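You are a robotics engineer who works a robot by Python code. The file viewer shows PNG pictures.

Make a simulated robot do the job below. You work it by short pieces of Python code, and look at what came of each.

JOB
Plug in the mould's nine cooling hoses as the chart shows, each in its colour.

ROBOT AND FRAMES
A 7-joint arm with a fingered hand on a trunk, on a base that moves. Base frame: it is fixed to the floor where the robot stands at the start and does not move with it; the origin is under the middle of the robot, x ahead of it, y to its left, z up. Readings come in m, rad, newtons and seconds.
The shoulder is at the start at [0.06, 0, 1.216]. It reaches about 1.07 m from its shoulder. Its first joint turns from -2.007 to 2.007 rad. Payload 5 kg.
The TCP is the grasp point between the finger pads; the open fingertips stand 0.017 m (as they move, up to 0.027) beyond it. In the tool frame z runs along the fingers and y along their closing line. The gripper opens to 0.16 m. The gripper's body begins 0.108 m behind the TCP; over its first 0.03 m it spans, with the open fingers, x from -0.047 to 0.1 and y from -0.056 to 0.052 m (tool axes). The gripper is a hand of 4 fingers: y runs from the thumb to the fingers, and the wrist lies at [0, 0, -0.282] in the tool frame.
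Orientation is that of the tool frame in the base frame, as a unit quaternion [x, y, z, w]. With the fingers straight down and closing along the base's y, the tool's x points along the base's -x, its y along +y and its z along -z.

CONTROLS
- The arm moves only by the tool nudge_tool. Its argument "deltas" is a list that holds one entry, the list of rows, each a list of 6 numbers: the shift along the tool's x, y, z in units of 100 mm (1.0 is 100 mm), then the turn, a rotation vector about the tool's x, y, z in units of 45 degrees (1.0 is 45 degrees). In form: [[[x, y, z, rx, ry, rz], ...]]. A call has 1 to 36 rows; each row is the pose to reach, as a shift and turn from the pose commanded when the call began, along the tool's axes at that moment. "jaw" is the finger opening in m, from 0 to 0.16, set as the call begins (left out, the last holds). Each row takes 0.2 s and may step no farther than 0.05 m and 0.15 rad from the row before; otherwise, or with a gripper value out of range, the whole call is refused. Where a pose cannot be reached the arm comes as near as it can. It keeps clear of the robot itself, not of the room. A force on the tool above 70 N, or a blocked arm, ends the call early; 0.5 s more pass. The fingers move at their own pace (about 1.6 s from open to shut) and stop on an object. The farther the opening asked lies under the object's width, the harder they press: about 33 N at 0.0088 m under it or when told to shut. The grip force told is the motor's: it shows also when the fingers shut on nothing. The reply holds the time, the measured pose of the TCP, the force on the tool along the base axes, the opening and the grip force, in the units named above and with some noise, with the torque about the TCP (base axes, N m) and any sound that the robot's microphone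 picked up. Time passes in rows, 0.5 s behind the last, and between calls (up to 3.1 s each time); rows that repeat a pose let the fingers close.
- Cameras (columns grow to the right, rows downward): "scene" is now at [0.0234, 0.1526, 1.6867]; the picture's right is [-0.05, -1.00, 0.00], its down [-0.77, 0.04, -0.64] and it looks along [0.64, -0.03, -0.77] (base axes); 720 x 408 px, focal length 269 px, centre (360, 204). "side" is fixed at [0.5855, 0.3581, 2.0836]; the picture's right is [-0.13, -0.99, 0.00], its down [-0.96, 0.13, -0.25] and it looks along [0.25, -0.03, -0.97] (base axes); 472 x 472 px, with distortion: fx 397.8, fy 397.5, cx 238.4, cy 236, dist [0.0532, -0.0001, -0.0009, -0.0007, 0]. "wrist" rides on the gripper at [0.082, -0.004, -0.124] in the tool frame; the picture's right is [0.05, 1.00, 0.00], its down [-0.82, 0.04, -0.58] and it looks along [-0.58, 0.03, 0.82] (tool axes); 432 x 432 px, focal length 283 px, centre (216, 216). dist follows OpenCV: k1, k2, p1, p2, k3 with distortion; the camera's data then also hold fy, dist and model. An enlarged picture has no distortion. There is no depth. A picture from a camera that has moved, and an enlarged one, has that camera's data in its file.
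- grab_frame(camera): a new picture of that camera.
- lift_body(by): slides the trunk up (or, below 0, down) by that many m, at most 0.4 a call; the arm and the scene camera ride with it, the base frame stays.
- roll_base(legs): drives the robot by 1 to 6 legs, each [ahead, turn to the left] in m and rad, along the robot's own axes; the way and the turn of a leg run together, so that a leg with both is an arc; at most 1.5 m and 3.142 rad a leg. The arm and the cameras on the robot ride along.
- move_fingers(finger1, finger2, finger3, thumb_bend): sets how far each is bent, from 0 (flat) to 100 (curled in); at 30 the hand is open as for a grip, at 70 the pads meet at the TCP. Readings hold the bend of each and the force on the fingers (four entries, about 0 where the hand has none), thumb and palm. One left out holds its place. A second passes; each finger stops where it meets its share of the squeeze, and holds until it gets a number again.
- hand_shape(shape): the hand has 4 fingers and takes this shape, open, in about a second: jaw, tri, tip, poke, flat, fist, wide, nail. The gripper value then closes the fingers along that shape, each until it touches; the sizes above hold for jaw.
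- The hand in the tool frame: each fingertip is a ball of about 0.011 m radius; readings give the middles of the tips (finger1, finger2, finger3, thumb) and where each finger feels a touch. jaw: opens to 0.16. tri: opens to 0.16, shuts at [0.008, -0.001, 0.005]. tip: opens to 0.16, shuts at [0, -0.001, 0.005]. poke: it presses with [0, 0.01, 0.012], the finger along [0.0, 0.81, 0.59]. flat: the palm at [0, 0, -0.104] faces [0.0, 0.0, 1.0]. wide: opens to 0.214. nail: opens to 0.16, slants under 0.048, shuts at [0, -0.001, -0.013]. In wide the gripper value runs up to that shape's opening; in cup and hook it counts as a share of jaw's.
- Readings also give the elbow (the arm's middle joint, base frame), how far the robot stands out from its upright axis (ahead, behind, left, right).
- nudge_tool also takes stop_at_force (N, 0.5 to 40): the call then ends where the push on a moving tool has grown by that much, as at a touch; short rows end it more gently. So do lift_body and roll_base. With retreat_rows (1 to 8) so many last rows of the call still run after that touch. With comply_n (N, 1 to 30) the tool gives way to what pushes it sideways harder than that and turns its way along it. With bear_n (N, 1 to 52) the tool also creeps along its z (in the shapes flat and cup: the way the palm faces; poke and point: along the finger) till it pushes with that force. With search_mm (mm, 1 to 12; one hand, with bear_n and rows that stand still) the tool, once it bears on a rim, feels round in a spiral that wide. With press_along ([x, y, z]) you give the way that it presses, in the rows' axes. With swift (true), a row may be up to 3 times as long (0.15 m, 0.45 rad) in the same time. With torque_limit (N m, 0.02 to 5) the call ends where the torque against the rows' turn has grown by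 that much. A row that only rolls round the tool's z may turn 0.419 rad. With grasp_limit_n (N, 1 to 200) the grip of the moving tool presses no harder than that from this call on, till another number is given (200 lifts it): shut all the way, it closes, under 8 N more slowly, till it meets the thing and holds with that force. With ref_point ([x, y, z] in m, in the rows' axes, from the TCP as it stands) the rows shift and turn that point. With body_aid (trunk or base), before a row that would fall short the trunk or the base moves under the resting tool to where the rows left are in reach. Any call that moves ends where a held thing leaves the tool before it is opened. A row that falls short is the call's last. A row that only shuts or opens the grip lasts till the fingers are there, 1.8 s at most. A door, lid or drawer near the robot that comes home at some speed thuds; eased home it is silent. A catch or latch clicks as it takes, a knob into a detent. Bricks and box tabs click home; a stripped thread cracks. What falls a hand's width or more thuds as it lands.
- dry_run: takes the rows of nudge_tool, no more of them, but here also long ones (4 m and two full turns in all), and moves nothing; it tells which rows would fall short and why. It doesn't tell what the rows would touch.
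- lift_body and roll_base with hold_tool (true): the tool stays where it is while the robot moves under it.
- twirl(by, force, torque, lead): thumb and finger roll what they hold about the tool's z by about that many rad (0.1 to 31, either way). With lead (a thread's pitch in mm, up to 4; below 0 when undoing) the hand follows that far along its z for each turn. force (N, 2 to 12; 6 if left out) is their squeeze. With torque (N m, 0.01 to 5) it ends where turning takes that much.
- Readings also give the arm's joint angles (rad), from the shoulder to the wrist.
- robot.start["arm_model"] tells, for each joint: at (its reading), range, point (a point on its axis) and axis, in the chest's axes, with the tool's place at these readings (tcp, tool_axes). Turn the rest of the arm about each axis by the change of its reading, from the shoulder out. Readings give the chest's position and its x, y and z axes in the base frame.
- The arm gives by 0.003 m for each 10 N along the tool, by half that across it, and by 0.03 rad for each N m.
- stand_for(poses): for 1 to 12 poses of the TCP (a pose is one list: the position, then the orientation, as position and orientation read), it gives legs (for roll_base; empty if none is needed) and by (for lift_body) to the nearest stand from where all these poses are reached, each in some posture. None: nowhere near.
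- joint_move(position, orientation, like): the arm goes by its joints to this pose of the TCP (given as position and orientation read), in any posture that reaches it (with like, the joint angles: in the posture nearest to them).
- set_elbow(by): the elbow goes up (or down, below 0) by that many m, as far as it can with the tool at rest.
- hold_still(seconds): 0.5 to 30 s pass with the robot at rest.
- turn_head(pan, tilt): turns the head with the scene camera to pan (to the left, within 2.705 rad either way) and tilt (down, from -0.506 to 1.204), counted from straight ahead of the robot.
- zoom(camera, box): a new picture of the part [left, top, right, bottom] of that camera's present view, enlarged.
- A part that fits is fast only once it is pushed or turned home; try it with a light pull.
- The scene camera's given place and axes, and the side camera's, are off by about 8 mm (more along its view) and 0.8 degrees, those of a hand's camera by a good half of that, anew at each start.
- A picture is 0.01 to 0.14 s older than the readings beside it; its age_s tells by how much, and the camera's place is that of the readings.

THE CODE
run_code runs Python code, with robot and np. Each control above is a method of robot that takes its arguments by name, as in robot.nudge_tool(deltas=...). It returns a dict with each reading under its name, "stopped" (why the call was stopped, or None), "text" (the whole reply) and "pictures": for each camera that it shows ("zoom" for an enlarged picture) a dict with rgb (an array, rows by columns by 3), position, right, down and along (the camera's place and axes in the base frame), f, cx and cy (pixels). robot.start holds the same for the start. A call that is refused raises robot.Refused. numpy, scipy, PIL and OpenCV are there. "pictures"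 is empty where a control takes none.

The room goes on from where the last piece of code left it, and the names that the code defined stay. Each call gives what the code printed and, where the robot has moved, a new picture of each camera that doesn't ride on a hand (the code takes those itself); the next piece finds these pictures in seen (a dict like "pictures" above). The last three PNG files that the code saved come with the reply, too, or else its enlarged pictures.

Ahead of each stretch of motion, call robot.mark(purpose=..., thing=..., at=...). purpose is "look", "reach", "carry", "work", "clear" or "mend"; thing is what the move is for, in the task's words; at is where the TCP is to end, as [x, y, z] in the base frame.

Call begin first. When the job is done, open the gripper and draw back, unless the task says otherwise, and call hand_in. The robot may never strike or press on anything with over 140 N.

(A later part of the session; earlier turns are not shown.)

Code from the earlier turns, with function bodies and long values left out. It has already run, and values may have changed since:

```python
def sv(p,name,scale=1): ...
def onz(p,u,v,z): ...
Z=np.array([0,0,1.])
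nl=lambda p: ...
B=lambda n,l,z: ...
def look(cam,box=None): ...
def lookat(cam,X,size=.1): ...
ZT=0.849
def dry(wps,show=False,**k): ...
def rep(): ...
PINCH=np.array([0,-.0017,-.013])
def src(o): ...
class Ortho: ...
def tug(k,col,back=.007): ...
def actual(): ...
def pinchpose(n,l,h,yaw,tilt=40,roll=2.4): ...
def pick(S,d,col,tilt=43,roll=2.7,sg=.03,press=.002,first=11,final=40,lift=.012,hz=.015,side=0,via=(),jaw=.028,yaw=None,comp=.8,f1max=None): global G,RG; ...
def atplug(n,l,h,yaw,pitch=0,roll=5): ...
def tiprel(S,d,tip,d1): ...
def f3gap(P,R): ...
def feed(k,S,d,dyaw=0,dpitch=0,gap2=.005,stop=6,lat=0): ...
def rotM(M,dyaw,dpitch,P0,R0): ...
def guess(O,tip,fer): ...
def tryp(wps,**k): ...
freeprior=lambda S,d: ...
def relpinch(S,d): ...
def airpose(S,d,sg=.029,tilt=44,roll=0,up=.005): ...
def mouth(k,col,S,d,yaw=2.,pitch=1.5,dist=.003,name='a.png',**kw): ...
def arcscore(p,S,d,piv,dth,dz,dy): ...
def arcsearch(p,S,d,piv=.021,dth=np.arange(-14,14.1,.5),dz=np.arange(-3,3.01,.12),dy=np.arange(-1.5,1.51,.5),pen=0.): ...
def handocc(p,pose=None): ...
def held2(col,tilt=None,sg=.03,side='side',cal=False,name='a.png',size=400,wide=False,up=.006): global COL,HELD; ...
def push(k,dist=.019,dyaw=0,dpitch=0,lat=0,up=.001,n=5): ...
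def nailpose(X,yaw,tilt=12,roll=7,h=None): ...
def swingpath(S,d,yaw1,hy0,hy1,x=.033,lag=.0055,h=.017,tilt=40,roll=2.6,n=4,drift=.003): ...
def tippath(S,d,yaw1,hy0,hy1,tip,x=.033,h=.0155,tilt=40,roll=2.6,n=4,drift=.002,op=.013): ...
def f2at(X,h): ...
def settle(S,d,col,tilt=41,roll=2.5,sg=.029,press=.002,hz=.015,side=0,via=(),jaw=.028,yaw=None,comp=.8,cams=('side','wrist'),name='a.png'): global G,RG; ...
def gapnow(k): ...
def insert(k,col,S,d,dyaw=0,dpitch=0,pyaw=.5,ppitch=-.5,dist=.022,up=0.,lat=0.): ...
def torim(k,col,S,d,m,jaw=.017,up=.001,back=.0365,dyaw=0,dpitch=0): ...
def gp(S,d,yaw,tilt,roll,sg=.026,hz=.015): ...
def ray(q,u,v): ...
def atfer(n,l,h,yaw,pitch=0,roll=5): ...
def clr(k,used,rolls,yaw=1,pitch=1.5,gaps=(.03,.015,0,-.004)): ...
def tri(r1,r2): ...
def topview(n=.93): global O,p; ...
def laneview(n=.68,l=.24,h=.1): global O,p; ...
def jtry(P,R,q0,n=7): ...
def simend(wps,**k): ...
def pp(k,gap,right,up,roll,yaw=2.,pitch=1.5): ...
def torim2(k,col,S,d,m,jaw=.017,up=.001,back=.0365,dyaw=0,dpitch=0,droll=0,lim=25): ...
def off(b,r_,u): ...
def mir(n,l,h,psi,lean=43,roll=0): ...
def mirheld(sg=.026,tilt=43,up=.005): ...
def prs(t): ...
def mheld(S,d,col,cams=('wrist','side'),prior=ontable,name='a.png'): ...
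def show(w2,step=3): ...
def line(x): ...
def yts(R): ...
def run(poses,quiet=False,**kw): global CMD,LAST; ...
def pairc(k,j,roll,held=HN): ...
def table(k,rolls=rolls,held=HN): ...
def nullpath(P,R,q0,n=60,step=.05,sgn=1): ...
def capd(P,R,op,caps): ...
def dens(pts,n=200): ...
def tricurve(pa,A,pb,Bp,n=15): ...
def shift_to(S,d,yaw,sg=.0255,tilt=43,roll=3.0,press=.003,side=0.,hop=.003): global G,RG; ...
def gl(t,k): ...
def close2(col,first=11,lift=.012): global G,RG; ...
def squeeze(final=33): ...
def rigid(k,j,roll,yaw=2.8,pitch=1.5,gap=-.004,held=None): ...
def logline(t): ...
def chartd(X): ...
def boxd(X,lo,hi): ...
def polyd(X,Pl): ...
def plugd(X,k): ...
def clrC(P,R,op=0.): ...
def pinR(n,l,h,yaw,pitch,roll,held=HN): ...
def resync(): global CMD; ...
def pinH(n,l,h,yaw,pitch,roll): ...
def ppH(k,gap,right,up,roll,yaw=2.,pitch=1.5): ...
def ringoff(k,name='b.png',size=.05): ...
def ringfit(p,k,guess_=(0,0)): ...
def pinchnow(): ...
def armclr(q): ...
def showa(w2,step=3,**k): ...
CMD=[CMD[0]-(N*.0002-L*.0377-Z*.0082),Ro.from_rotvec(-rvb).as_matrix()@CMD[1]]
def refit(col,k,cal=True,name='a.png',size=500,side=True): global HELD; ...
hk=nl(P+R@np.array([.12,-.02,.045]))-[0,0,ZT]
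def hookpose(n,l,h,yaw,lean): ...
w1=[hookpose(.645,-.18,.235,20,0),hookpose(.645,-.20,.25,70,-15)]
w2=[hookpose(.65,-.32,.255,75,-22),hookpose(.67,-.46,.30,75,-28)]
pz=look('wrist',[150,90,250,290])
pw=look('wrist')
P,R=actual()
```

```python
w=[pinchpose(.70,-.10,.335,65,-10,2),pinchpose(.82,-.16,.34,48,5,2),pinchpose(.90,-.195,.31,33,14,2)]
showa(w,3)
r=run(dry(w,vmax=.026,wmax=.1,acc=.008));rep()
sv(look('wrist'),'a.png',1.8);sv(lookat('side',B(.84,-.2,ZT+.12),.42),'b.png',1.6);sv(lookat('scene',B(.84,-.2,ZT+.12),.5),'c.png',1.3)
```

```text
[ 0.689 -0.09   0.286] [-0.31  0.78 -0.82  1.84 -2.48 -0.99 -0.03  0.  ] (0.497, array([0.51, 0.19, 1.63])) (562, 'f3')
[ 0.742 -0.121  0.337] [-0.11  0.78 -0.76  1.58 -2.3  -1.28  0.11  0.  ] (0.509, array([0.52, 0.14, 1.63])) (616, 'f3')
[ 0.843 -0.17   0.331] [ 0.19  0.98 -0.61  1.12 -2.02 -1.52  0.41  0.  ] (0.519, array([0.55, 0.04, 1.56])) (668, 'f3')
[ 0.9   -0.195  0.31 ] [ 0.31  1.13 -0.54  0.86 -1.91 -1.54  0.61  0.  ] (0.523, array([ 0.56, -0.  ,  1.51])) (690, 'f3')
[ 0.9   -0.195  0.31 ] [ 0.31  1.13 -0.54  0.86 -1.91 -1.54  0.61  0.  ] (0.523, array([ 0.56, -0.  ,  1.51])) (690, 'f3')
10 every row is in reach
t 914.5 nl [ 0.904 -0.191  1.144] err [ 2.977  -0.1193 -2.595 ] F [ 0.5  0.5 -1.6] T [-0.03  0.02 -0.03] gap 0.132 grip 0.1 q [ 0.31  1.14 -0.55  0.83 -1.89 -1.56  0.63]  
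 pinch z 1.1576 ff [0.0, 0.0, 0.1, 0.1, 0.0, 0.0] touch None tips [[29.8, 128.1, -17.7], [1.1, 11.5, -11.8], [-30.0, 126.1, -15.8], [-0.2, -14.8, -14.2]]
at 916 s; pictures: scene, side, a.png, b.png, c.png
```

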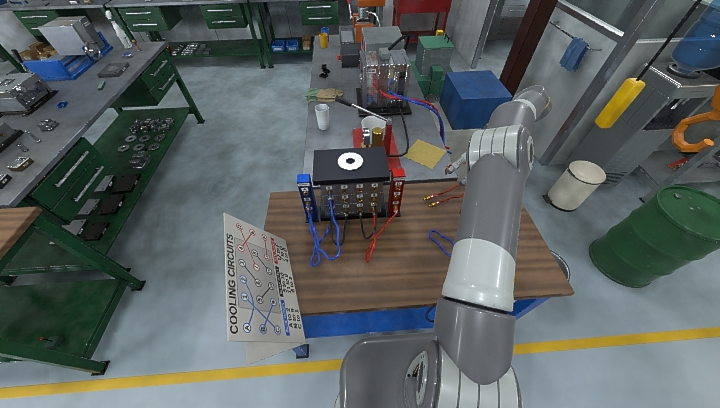

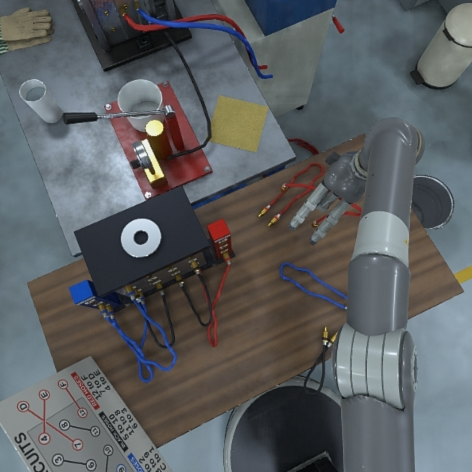

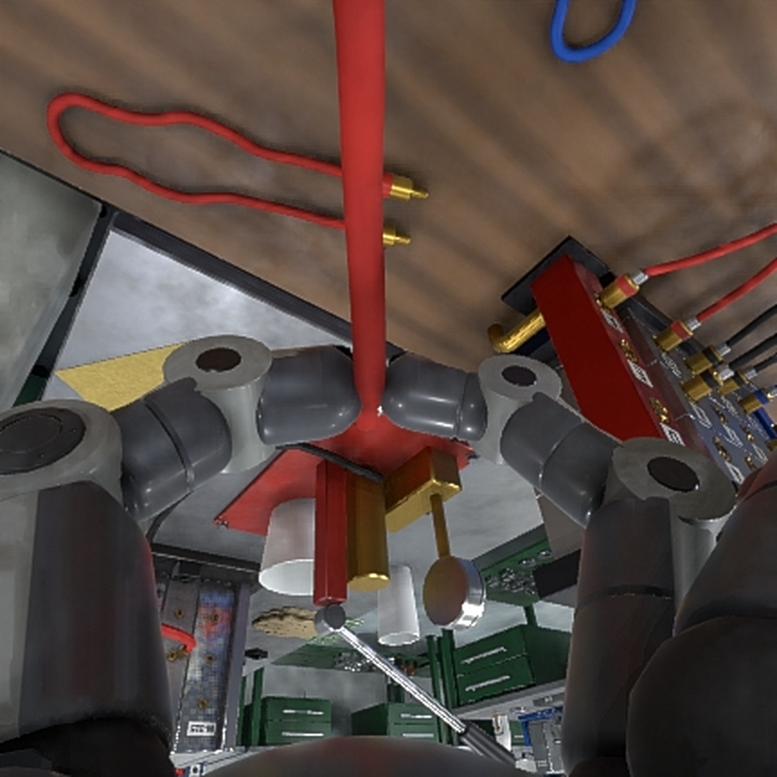

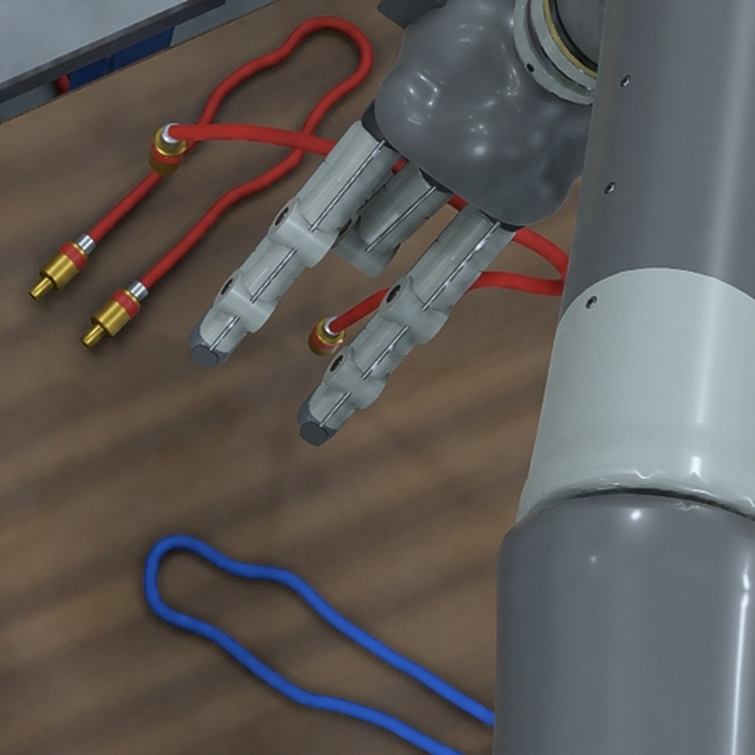

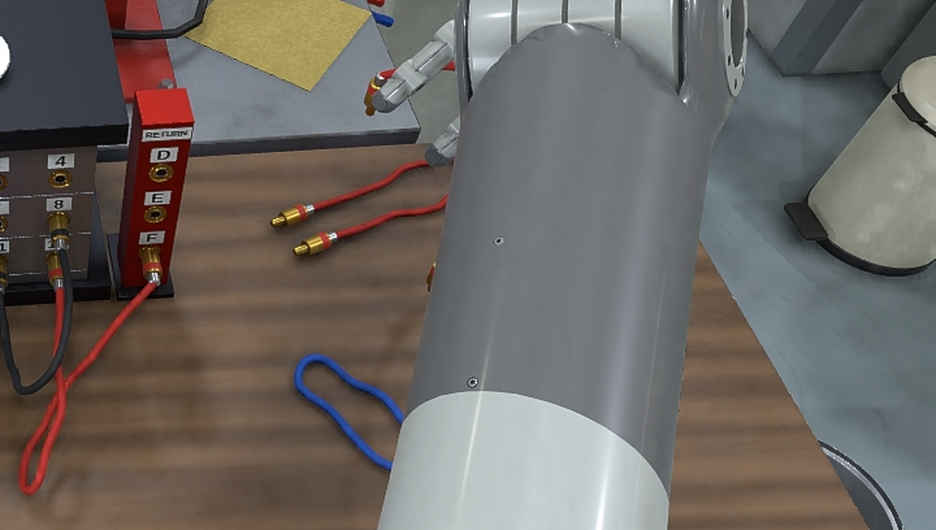

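```python
pa=lookat('side',B(.84,-.2,ZT+.12),.42);pb=lookat('scene',B(.84,-.2,ZT+.12),.5)
for a,b in [((329,329),(440,262)),((322,347),(431,289)),((170,133),(380,76)),((162,172),(369,113))]:
    X,e=tri(ray(pa,a[0]/1.6-.2,a[1]/1.6-.2),ray(pb,b[0]/1.3-.1,b[1]/1.3-.1));print((nl(X)-[0,0,ZT]).round(3),round(e*1e3,1))
print(nl(onz(pa,565/1.6,275/1.6,ZT+.26)),nl(onz(pa,175/1.6,540/1.6,ZT+.004)))
```

```text
[ 0.887 -0.205  0.064] 0.4
[ 0.888 -0.209  0.018] 1.3
[ 0.985 -0.129  0.233] 0.1
[ 0.98  -0.128  0.189] 0.4
[ 0.8254 -0.2626  1.109 ] [ 0.8216 -0.0774  0.853 ]
at 919 s; pictures: 3660_zoom.png, 3662_zoom.png
```

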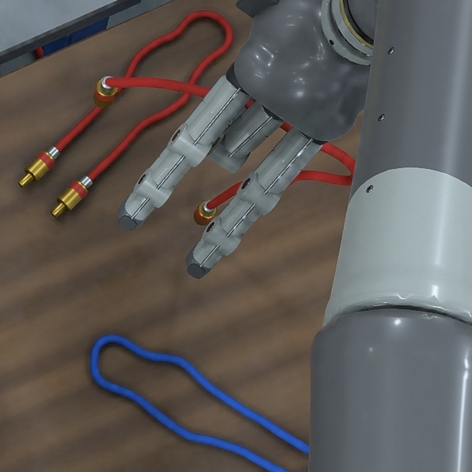

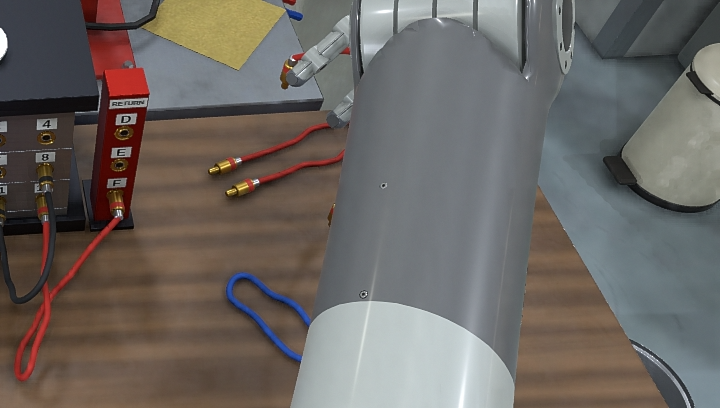

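```python
w=[pinchpose(.945,-.218,.305,33,22,2),pinchpose(.945,-.218,.285,33,22,2),pinchpose(.915,-.228,.272,35,22,2),pinchpose(.878,-.238,.232,40,21,2),pinchpose(.835,-.238,.175,52,20,2)]
showa(w,3)
r=run(dry(w,vmax=.016,wmax=.08,acc=.006,rad=[.008,.012,.02,.02]));rep()
sv(look('wrist'),'a.png',1.8);sv(lookat('side',B(.84,-.2,ZT+.05),.42),'b.png',1.6);sv(lookat('scene',B(.84,-.2,ZT+.05),.5),'c.png',1.3)
```

```text
[ 0.911 -0.201  0.309] [ 0.34  1.16 -0.53  0.8  -1.87 -1.56  0.62  0.  ] (0.524, array([ 0.56, -0.01,  1.5 ])) (697, 'f3')
[ 0.908 -0.23   0.264] [ 0.45  1.26 -0.48  0.72 -1.8  -1.54  0.48  0.  ] (0.529, array([ 0.56, -0.05,  1.46])) (706, 'f3')
[ 0.842 -0.238  0.185] [ 0.46  1.3  -0.48  0.87 -1.83 -1.49  0.1   0.  ] (0.529, array([ 0.56, -0.05,  1.44])) (680, 'f3')
[ 0.835 -0.238  0.175] [ 0.46  1.31 -0.48  0.88 -1.84 -1.48  0.05  0.  ] (0.528, array([ 0.56, -0.06,  1.44])) (677, 'f3')
8 every row is in reach
t 923.1 nl [ 0.8366 -0.2332  1.0125] err [ 1.1192 -0.4665  0.5111] F [-0.1 -0.1 -0.5] T [-0.03  0.01  0.  ] gap 0.132 grip 0.2 q [ 0.48  1.31 -0.46  0.86 -1.86 -1.5   0.08]  
 pinch z 1.0221 ff [0.0, 0.0, 0.0, 0.0, 0.1, 0.0] touch None tips [[29.8, 128.1, -17.7], [1.1, 11.5, -11.8], [-30.0, 126.1, -15.8], [-0.2, -14.8, -14.2]]
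at 924 s; pictures: scene, side, a.png, b.png, c.png
```

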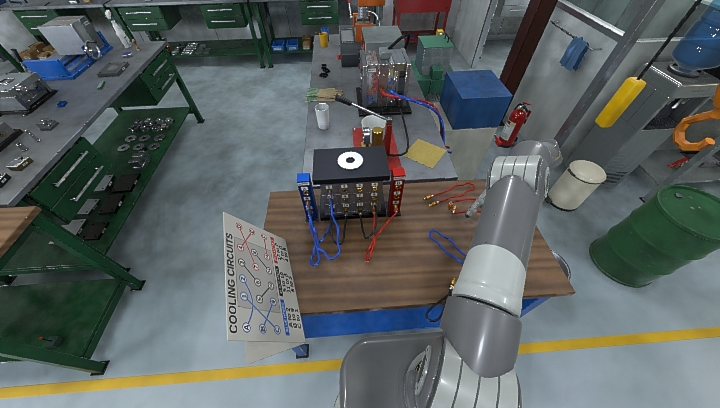

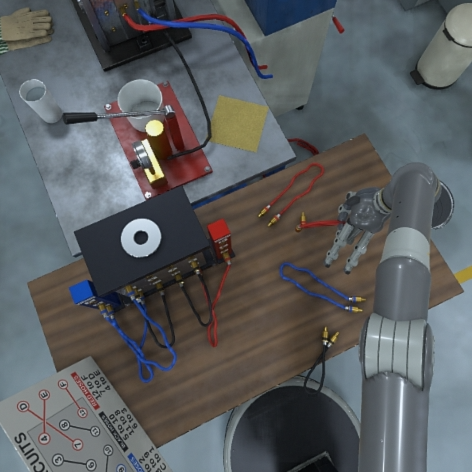

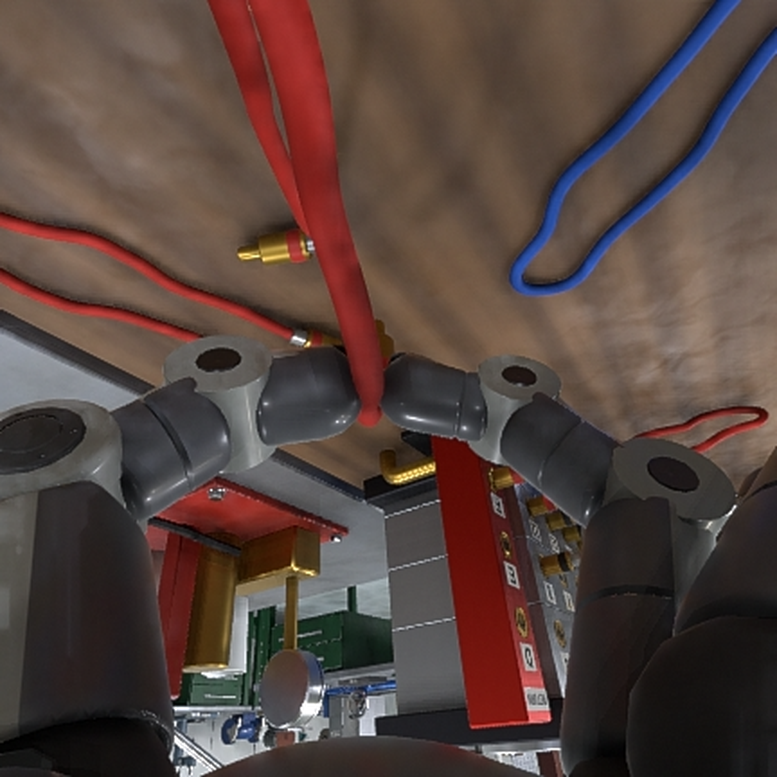

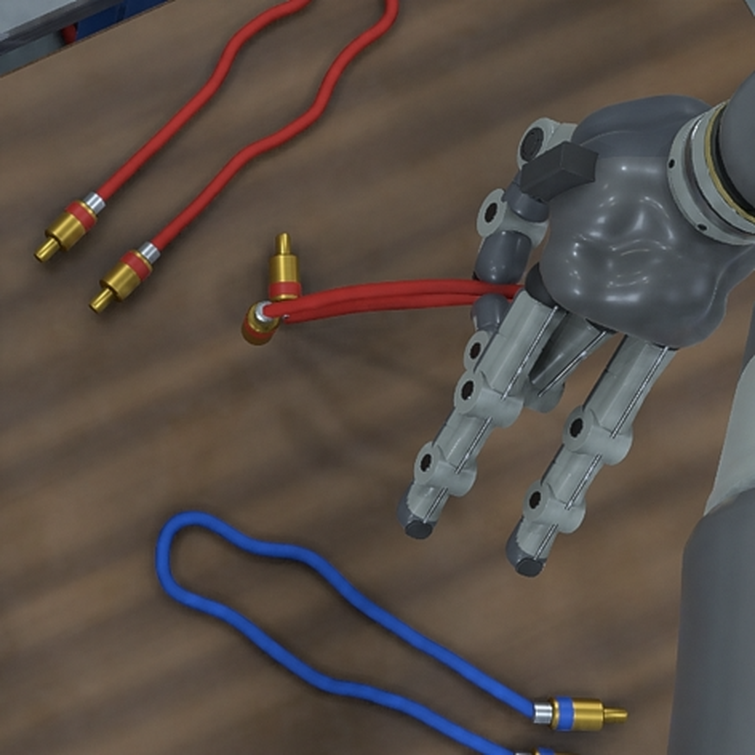

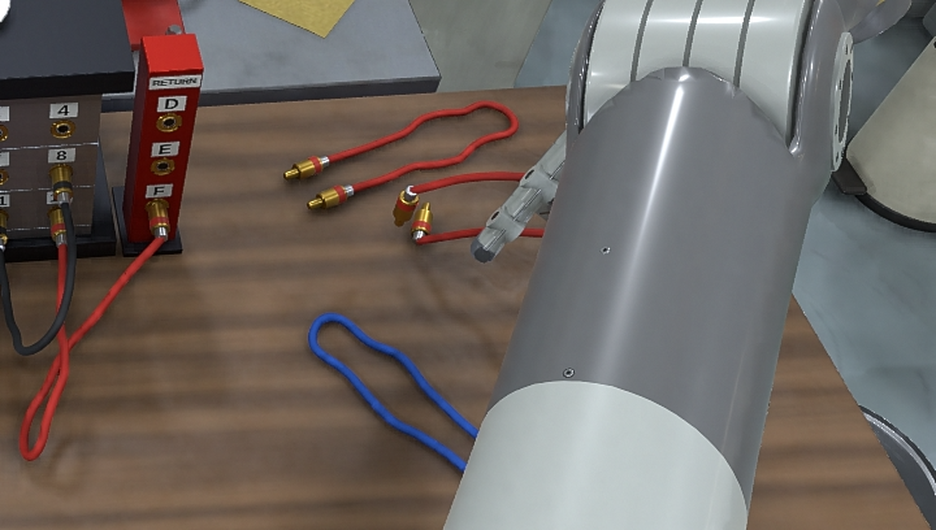

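```python
w=[pinchpose(.815,-.29,.16,66,12,2),pinchpose(.805,-.316,.135,72,10,2),pinchpose(.803,-.318,.122,72,10,2),pinchpose(.778,-.322,.105,73,10,2),pinchpose(.755,-.333,.07,74,10,2),pinchpose(.752,-.342,.028,74,10,2)]
showa(w,3)
r=run(dry(w,vmax=.014,wmax=.08,acc=.006,rad=[.02,.006,.008,.015,.015]));rep()
sv(look('wrist'),'a.png',1.8);Ortho(.78,-.26,.5).show('b.png');sv(lookat('scene',B(.8,-.26,ZT+.05),.5),'c.png',1.3)
```

```text
[ 0.832 -0.245  0.173] [ 0.48  1.31 -0.47  0.84 -1.87 -1.51  0.06  0.  ] (0.526, array([ 0.55, -0.06,  1.43])) (684, 'f3')
[ 0.81  -0.303  0.148] [ 0.57  1.5  -0.51  0.48 -1.96 -1.67  0.01  0.  ] (0.525, array([ 0.54, -0.09,  1.36])) (743, 'f3')
[ 0.756 -0.334  0.062] [ 0.62  1.61 -0.54  0.5  -1.99 -1.54 -0.22  0.  ] (0.524, array([ 0.52, -0.11,  1.32])) (755, 'f3')
[ 0.752 -0.342  0.028] [ 0.71  1.78 -0.53  0.2  -1.99 -1.63 -0.1   0.  ] (0.521, array([ 0.49, -0.12,  1.26])) (759, 'f3')
9 would fall short: row 9 (row 9: the arm is stretched; short by 0.009 m and 0.0 rad; the last pose is in reach with the trunk moved by -0.05 m; with body_aid the robot looks for a place from which the rows are in reach)
[[ 0.48  1.32 -0.47  0.84 -1.87 -1.51  0.06  0.  ]
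 [ 0.52  1.41 -0.5   0.65 -1.93 -1.61  0.03  0.  ]
 [ 0.59  1.54 -0.51  0.41 -1.96 -1.7   0.02  0.  ]
 [ 0.61  1.57 -0.52  0.42 -1.98 -1.65 -0.07  0.  ]
 [ 0.6   1.56 -0.54  0.54 -1.99 -1.55 -0.2   0.  ]
 [ 0.65  1.66 -0.54  0.41 -1.99 -1.56 -0.19  0.  ]]
Traceback (most recent call last):
  File "code480", line 3, in <module>
    r=run(dry(w,vmax=.014,wmax=.08,acc=.006,rad=[.02,.006,.008,.015,.015]));rep()
          ~~~^^^^^^^^^^^^^^^^^^^^^^^^^^^^^^^^^^^^^^^^^^^^^^^^^^^^^^^^^^^^^
  File "code34", line 6, in dry
    if 'every row is in reach' not in t: print(simq(poses)[::3].round(2));raise RuntimeError(t)
                                                                          ^^^^^^^^^^^^^^^^^^^^^
RuntimeError: would fall short: row 18 (row 18: the arm is stretched; short by 0.008 m and 0.0 rad; the last pose is in reach with the trunk moved by -0.05 m; with body_aid the robot looks for a place from which the rows are in reach)
at 924 s; pictures: scene, side
```

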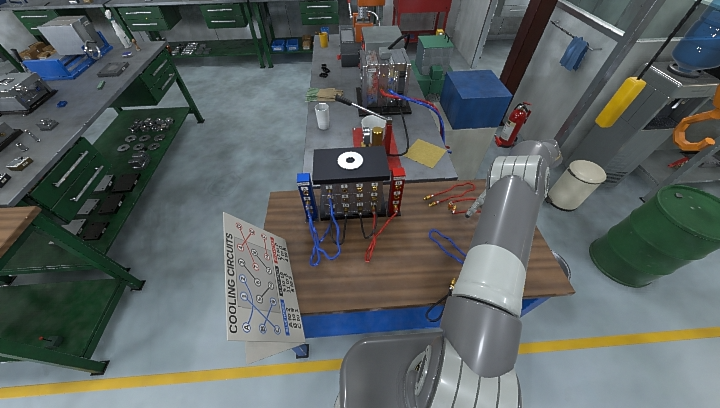

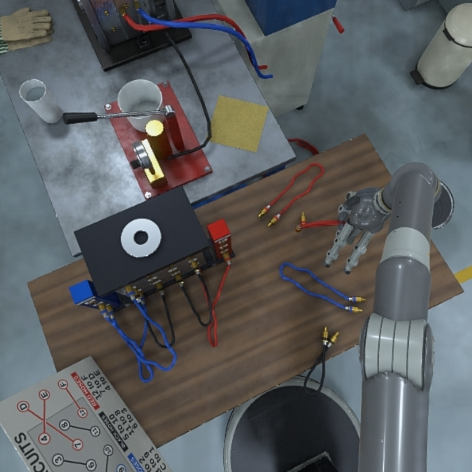

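```python
w=[pinchpose(.815,-.283,.165,66,8,0),pinchpose(.805,-.306,.142,72,3,-3),pinchpose(.803,-.308,.128,72,2,-3),pinchpose(.778,-.313,.111,73,2,-4),pinchpose(.755,-.325,.073,74,2,-4),pinchpose(.752,-.335,.036,74,2,-4)]
showa(w,3)
r=run(dry(w,vmax=.014,wmax=.08,acc=.006,rad=[.02,.006,.008,.015,.015]));rep()
sv(look('wrist'),'a.png',1.8);Ortho(.78,-.26,.5).show('b.png');sv(lookat('scene',B(.8,-.26,ZT+.05),.5),'c.png',1.3)
```

```text
[ 0.833 -0.243  0.174] [ 0.47  1.31 -0.48  0.86 -1.88 -1.49  0.05  0.  ] (0.525, array([ 0.56, -0.06,  1.43])) (682, 'f3')
[ 0.812 -0.29   0.158] [ 0.43  1.36 -0.59  0.81 -2.   -1.43 -0.15  0.  ] (0.519, array([ 0.56, -0.05,  1.42])) (729, 'f3')
[ 0.757 -0.325  0.073] [ 0.43  1.41 -0.61  0.97 -2.02 -1.13 -0.51  0.  ] (0.516, array([ 0.56, -0.05,  1.4 ])) (743, 'f3')
[ 0.752 -0.335  0.036] [ 0.47  1.5  -0.61  0.88 -2.02 -1.12 -0.51  0.  ] (0.516, array([ 0.56, -0.06,  1.36])) (750, 'f3')
9 every row is in reach
t 928.2 nl [ 0.7511 -0.3328  0.8695] err [ 0.4803  1.3451 -2.488 ] F [0.4 0.2 0.4] T [-0.03 -0.    0.01] gap 0.132 grip 0.0 q [ 0.46  1.51 -0.62  0.88 -2.   -1.12 -0.51]  
 pinch z 0.8831 ff [0.1, 0.0, 0.0, 0.0, 0.0, 0.1] touch None tips [[29.8, 128.1, -17.7], [1.1, 11.5, -11.8], [-30.0, 126.1, -15.8], [-0.2, -14.8, -14.2]]
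at 928 s; pictures: scene, side, a.png, b.png, c.png
```

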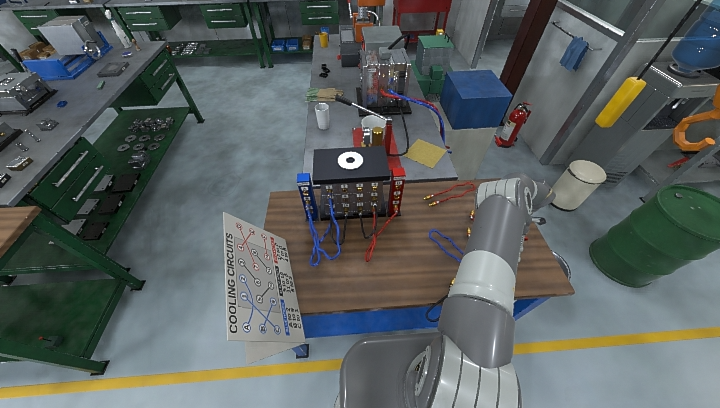

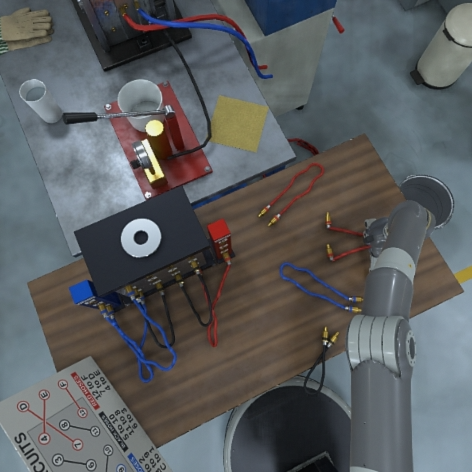

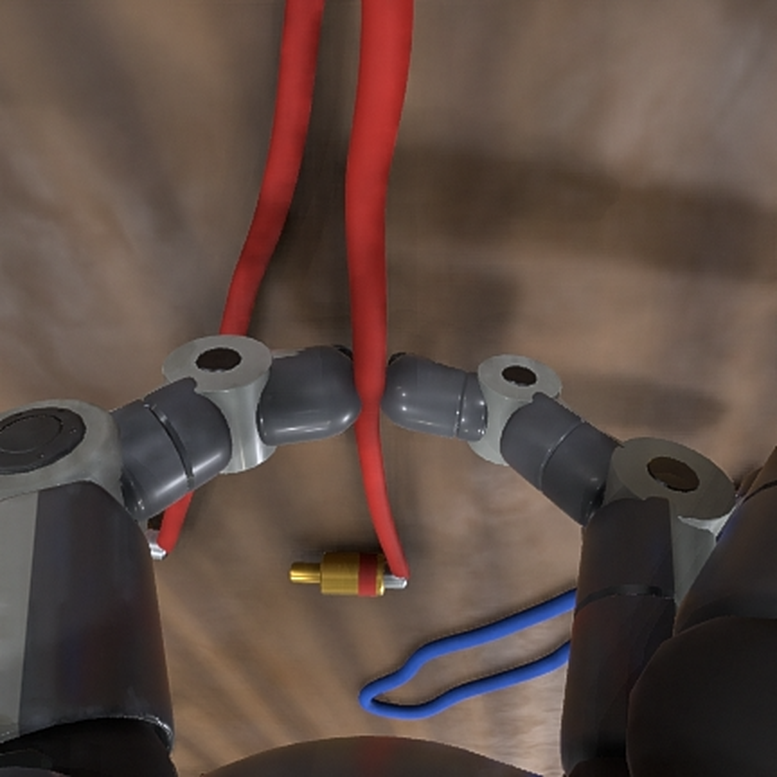

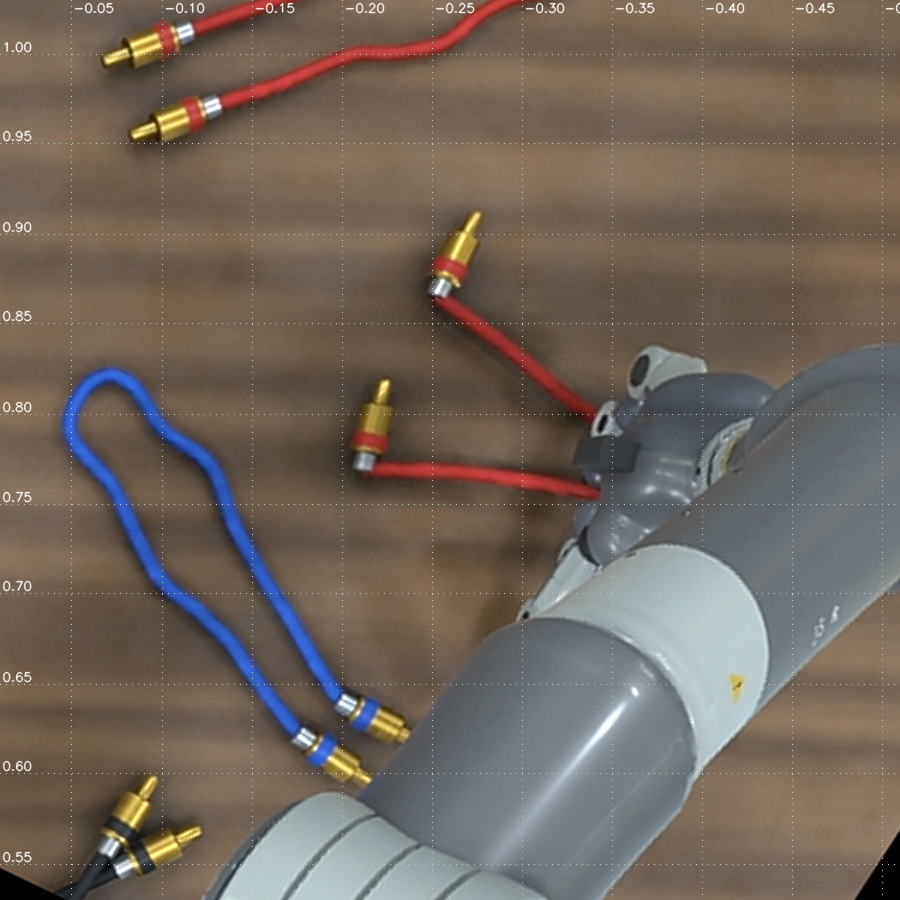

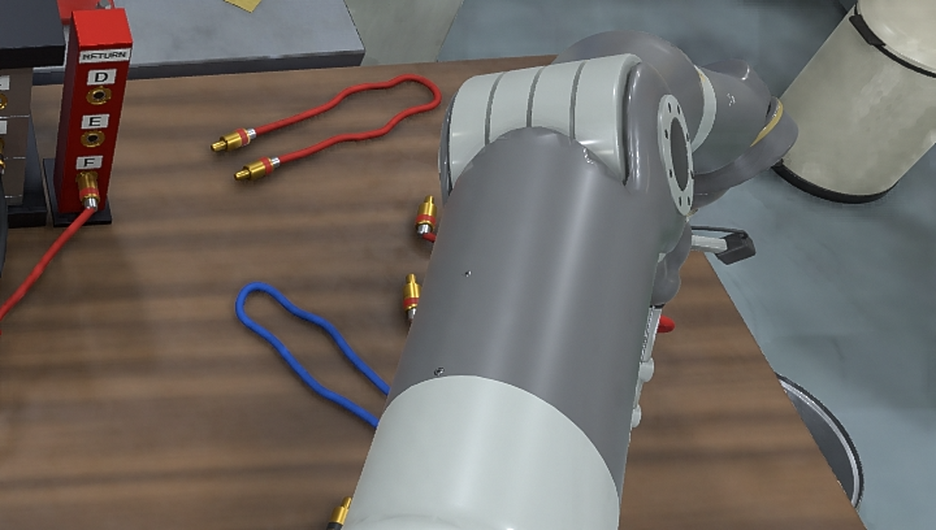

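```python
w=[pinchpose(.762,-.322,.085,74,2,-4),pinchpose(.772,-.326,.112,73,2,-4),pinchpose(.768,-.352,.108,72,2,-4),pinchpose(.752,-.368,.065,71,2,-4),pinchpose(.748,-.372,.03,71,2,-3)]
r=run(dry(w,vmax=.014,wmax=.08,acc=.006,rad=.012));rep()
sv(look('wrist'),'a.png',1.8);Ortho(.78,-.26,.5).show('b.png')
```

```text
t 931.6 nl [ 0.7467 -0.3712  0.8642] err [ 0.2595 -0.2231 -1.8169] F [-0.6  0.2 -0.8] T [-0.02 -0.02 -0.03] gap 0.132 grip 0.2 q [ 0.57  1.62 -0.65  0.62 -1.99 -1.26 -0.34]  
 pinch z 0.8782 ff [0.0, 0.0, 0.0, 0.0, 0.1, 0.0] touch None tips [[29.8, 128.1, -17.7], [1.1, 11.5, -11.8], [-30.0, 126.1, -15.8], [-0.2, -14.8, -14.2]]
at 932 s; pictures: scene, side, a.png, b.png
```

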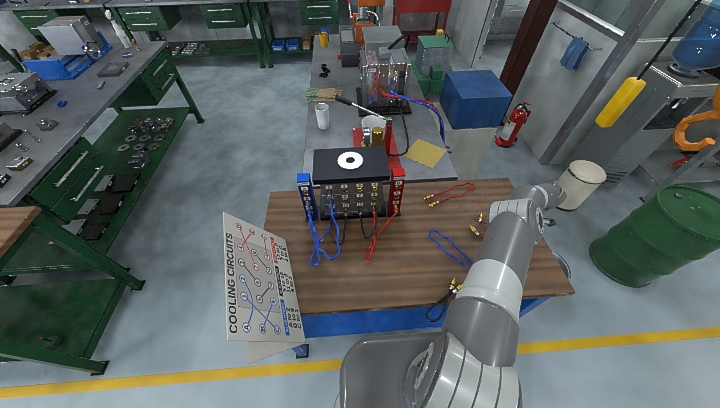

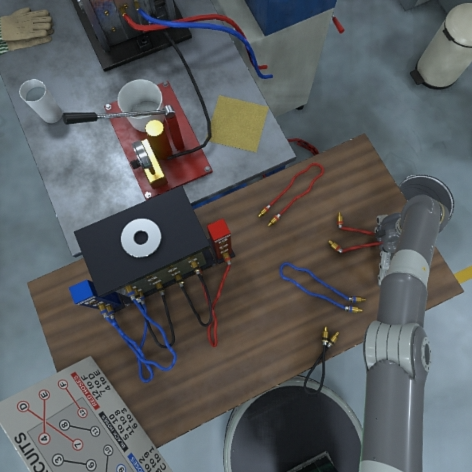

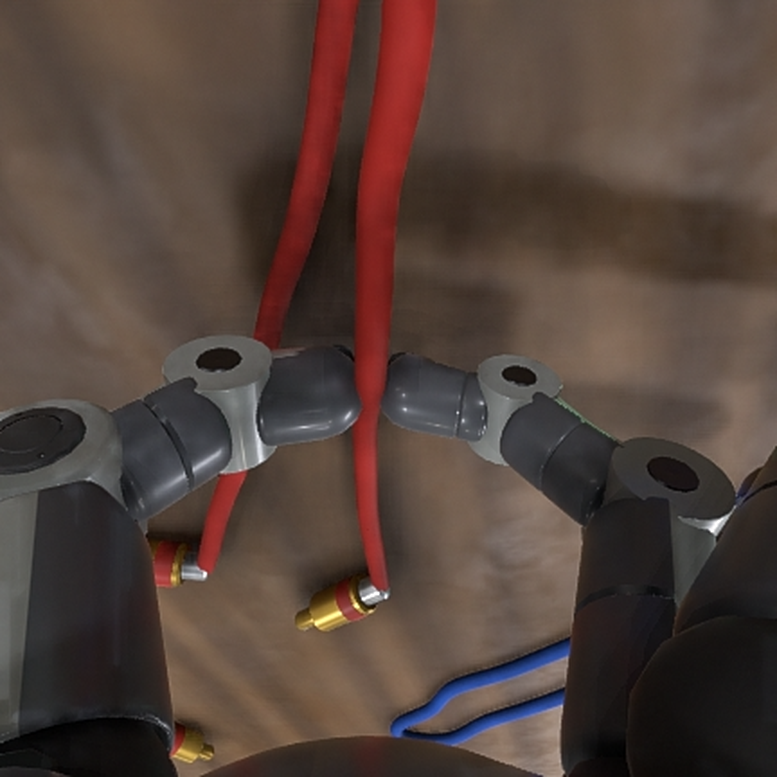

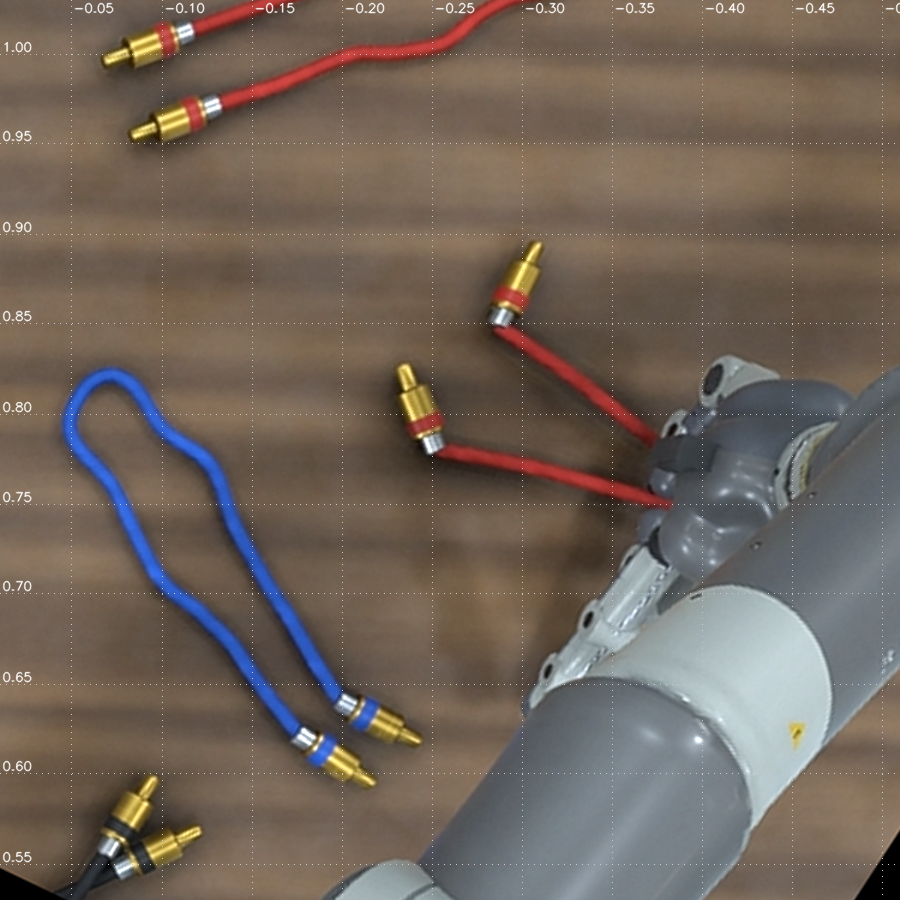

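```python
P0,R0=CMD[0].copy(),CMD[1].copy()
robot.mark(purpose='clear',thing='red hose',at=(P0+Z*.06).tolist())
r=run([(P0-Z*.004,R0)]*3+[(P0+Z*.008,R0),(P0+Z*.03,R0),(P0+Z*.06,R0)],jaw=.024);rep()
Ortho(.78,-.26,.5).show('b.png')
pa=lookat('side',B(.52,-.03,ZT+.01),.2);pb=lookat('scene',B(.52,-.03,ZT+.01),.2);sv(pa,'a.png',2);sv(pb,'c.png',2)
```

```text
t 933.3 nl [ 0.7467 -0.3708  0.925 ] err [ 0.1929  0.2191 -1.0169] F [ 0.3 -0.2 -0.4] T [-0.02  0.01 -0.01] gap 0.026 grip 0.1 q [ 0.53  1.49 -0.66  0.77 -1.99 -1.27 -0.38]  
 pinch z 0.9375 ff [0.1, 0.0, 0.1, 0.0, 0.0, 0.1] touch None tips [[30.1, 124.3, -15.2], [0.3, 22.8, -11.8], [-29.6, 124.2, -14.8], [0.6, -25.2, -14.2]]
at 933 s; pictures: scene, side, b.png, a.png, c.png
```

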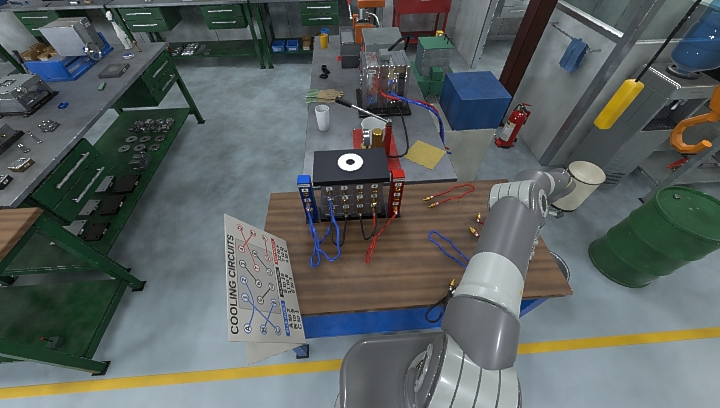

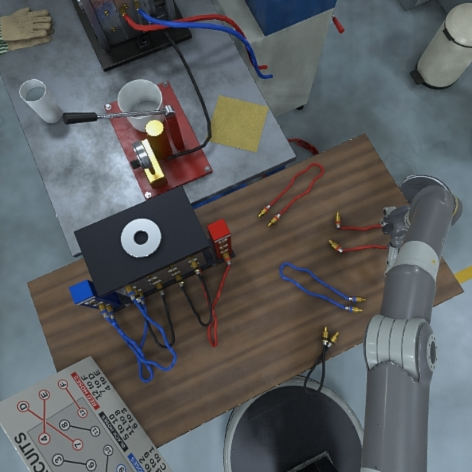

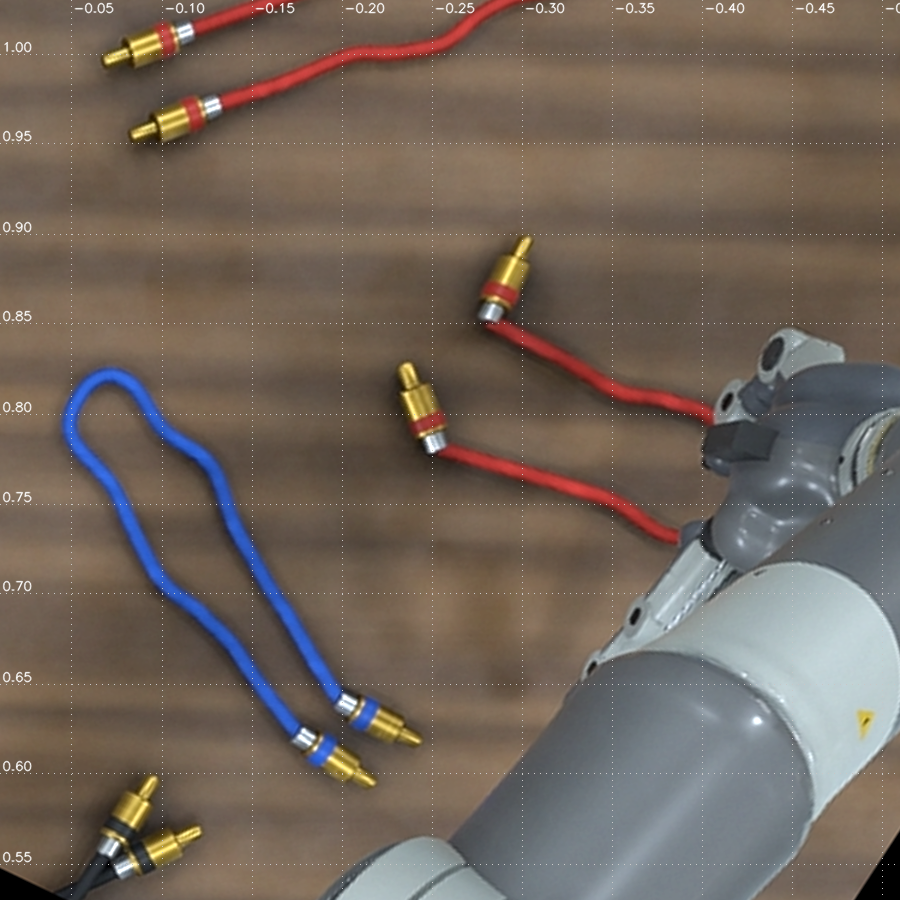

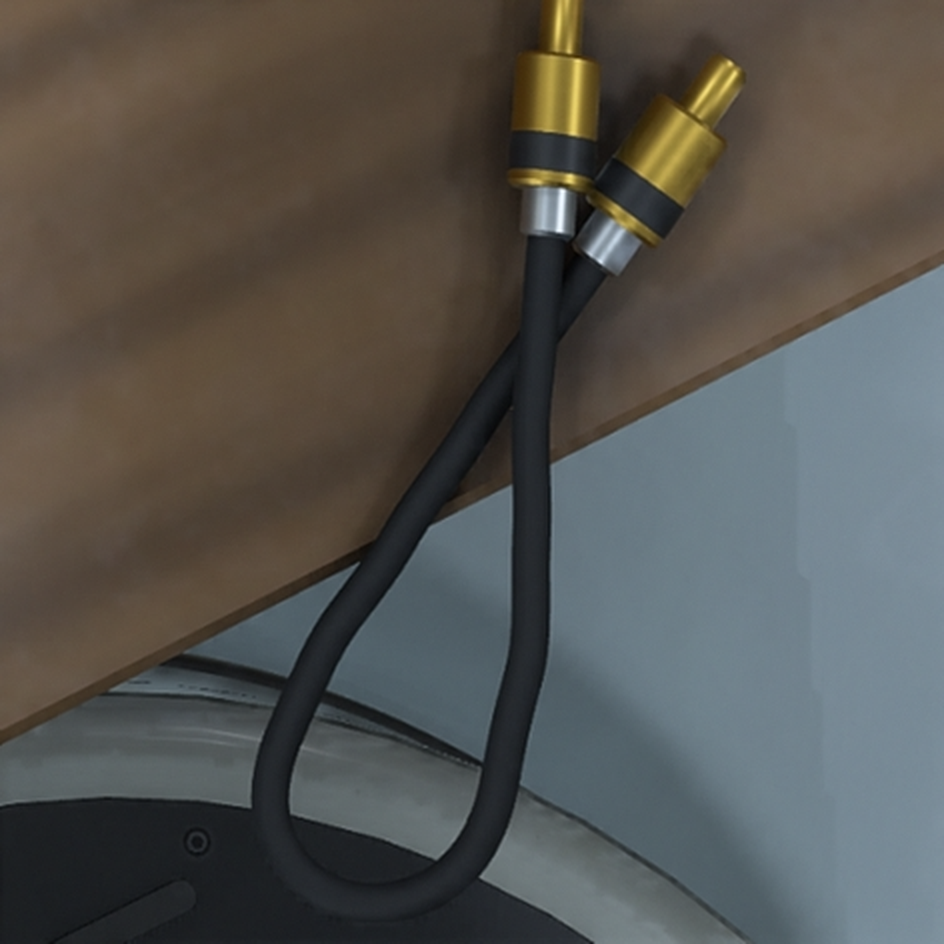

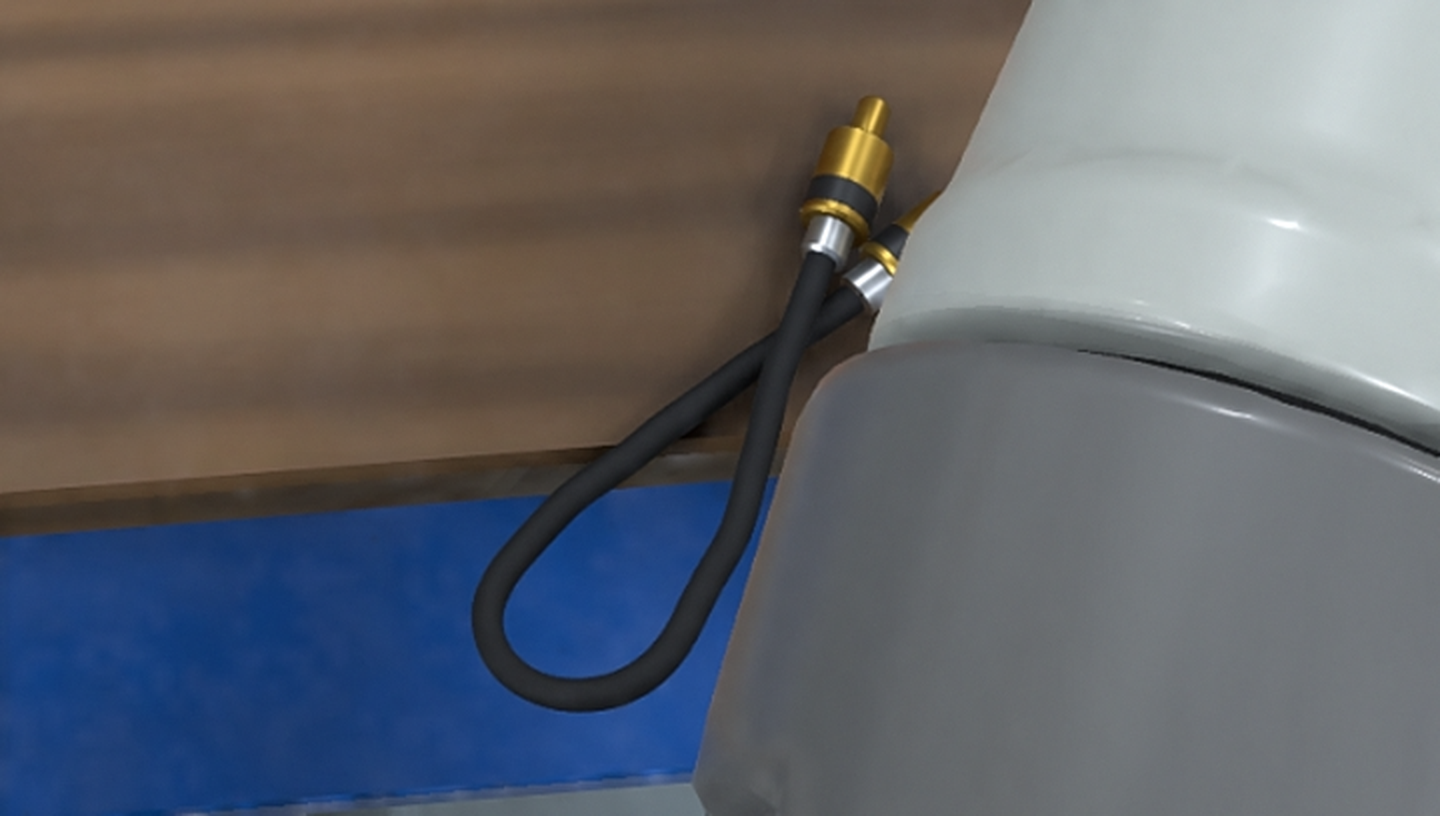

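```python
def tc(pa,A,pb,Bp,sa=2,sb=2,st=5):
    Xs,es=tricurve(pa,np.array(A)/sa-.25,pb,np.array(Bp)/sb-.25);Y=np.array([nl(x) for x in Xs])-[0,0,ZT];print(np.c_[Y,es*1e3][::st].round(4));return Y
YK=tc(pa,[(546,240),(538,350),(531,480),(530,600),(522,690),(503,770),(484,840),(440,885),(385,903),(325,890),(283,850),(270,790),(290,715),(335,635),(400,535),(460,450),(505,380)],
 pb,[(820,255),(795,325),(768,410),(745,500),(722,560),(690,612),(668,655),(628,686),(580,695),(530,682),(497,648),(489,600),(520,545),(580,490),(660,432),(720,388),(755,362)],st=3)
for a,b in [((530,645),(738,532)),((338,630),(578,492))]:
    X,e=tri(ray(pa,a[0]/2-.25,a[1]/2-.25),ray(pb,b[0]/2-.25,b[1]/2-.25));print((nl(X)-[0,0,ZT]).round(4),round(e*1e3,1))
```

```text
[[ 0.5552 -0.0652  0.0166  0.6407]
 [ 0.5439 -0.0562  0.0252  0.0991]
 [ 0.5321 -0.0483  0.0262  0.0832]
 [ 0.5201 -0.0409  0.0255  0.07  ]
 [ 0.5082 -0.0337  0.0271  0.0001]
 [ 0.4958 -0.0272  0.0253  0.0434]
 [ 0.484  -0.0199  0.0254  0.0975]
 [ 0.4736 -0.0109  0.0256  0.0407]
 [ 0.4633 -0.0015  0.0263  0.0753]
 [ 0.4541  0.0088  0.0202  0.2047]
 [ 0.4521  0.0227  0.0144  0.0837]
 [ 0.4578  0.0347  0.0083  0.2877]
 [ 0.4698  0.0406  0.0051  0.1553]
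 [ 0.4834  0.0371  0.0084  0.0447]
 [ 0.4929  0.0269  0.0046  0.2122]
 [ 0.5008  0.0149  0.0065  0.0213]
 [ 0.5079  0.0022  0.0063  0.1996]
 [ 0.5147 -0.0107  0.006   0.2185]
 [ 0.5214 -0.0237  0.0081  0.0521]
 [ 0.5282 -0.0367  0.0087  0.2592]]
[ 0.4858 -0.0228  0.0204] 0.2
[0.5035 0.0101 0.0047] 0.7
at 933 s; pictures: none, as the robot has not moved
```

```python
XK=np.array([.479,-.016,.022])
w=[pinchpose(.66,-.24,.15,30,8,2),pinchpose(.52,-.05,.12,-35,4,3),pinchpose(XK[0],XK[1],.06,-40,2,3)]
showa(w+[pinchpose(*XK,-40,2,3)],2)
```

```text
[ 0.743 -0.365  0.093] [ 0.51  1.46 -0.66  0.83 -1.98 -1.26 -0.38  0.  ] (0.526, array([ 0.55, -0.08,  1.39])) (773, 'f3')
[ 0.72  -0.33   0.109] [ 0.43  1.34 -0.65  1.1  -1.94 -1.18 -0.33  0.  ] (0.525, array([ 0.56, -0.05,  1.43])) (722, 'f3')
[ 0.689 -0.284  0.13 ] [ 0.36  1.21 -0.66  1.38 -1.89 -1.12 -0.24  0.  ] (0.525, array([ 0.56, -0.02,  1.49])) (663, 'f3')
[ 0.659 -0.239  0.145] [ 0.3   1.09 -0.66  1.62 -1.83 -1.05 -0.15  0.  ] (0.524, array([0.56, 0.  , 1.53])) (613, 'f3')
[ 0.628 -0.197  0.143] [ 0.23  1.02 -0.66  1.82 -1.75 -0.94 -0.07  0.  ] (0.522, array([0.55, 0.03, 1.55])) (567, 'f1')
[ 0.597 -0.155  0.136] [ 0.18  0.96 -0.65  2.01 -1.65 -0.82 -0.    0.  ] (0.52, array([0.55, 0.05, 1.57])) (515, 'f1')
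[ 0.566 -0.112  0.13 ] [ 0.14  0.91 -0.61  2.18 -1.51 -0.71  0.04  0.  ] (0.52, array([0.54, 0.06, 1.59])) (471, 'f1')
[ 0.535 -0.07   0.123] [ 0.12  0.88 -0.55  2.33 -1.3  -0.61  0.04  0.  ] (0.52, array([0.54, 0.07, 1.6 ])) (434, 'f1')
[ 0.498 -0.032  0.088] [ 0.11  0.96 -0.48  2.41 -0.94 -0.63 -0.09  0.  ] (0.509, array([0.56, 0.08, 1.57])) (392, 'f1')
[ 0.479 -0.016  0.034] [ 0.11  1.14 -0.43  2.38 -0.71 -0.72 -0.17  0.  ] (0.47, array([0.59, 0.08, 1.51])) (366, 'f1')
[ 0.479 -0.016  0.022] [ 0.11  1.17 -0.42  2.36 -0.68 -0.73 -0.18  0.  ] (0.465, array([0.59, 0.08, 1.49])) (365, 'f1')
20 every row is in reach
at 933 s; pictures: scene, side
```

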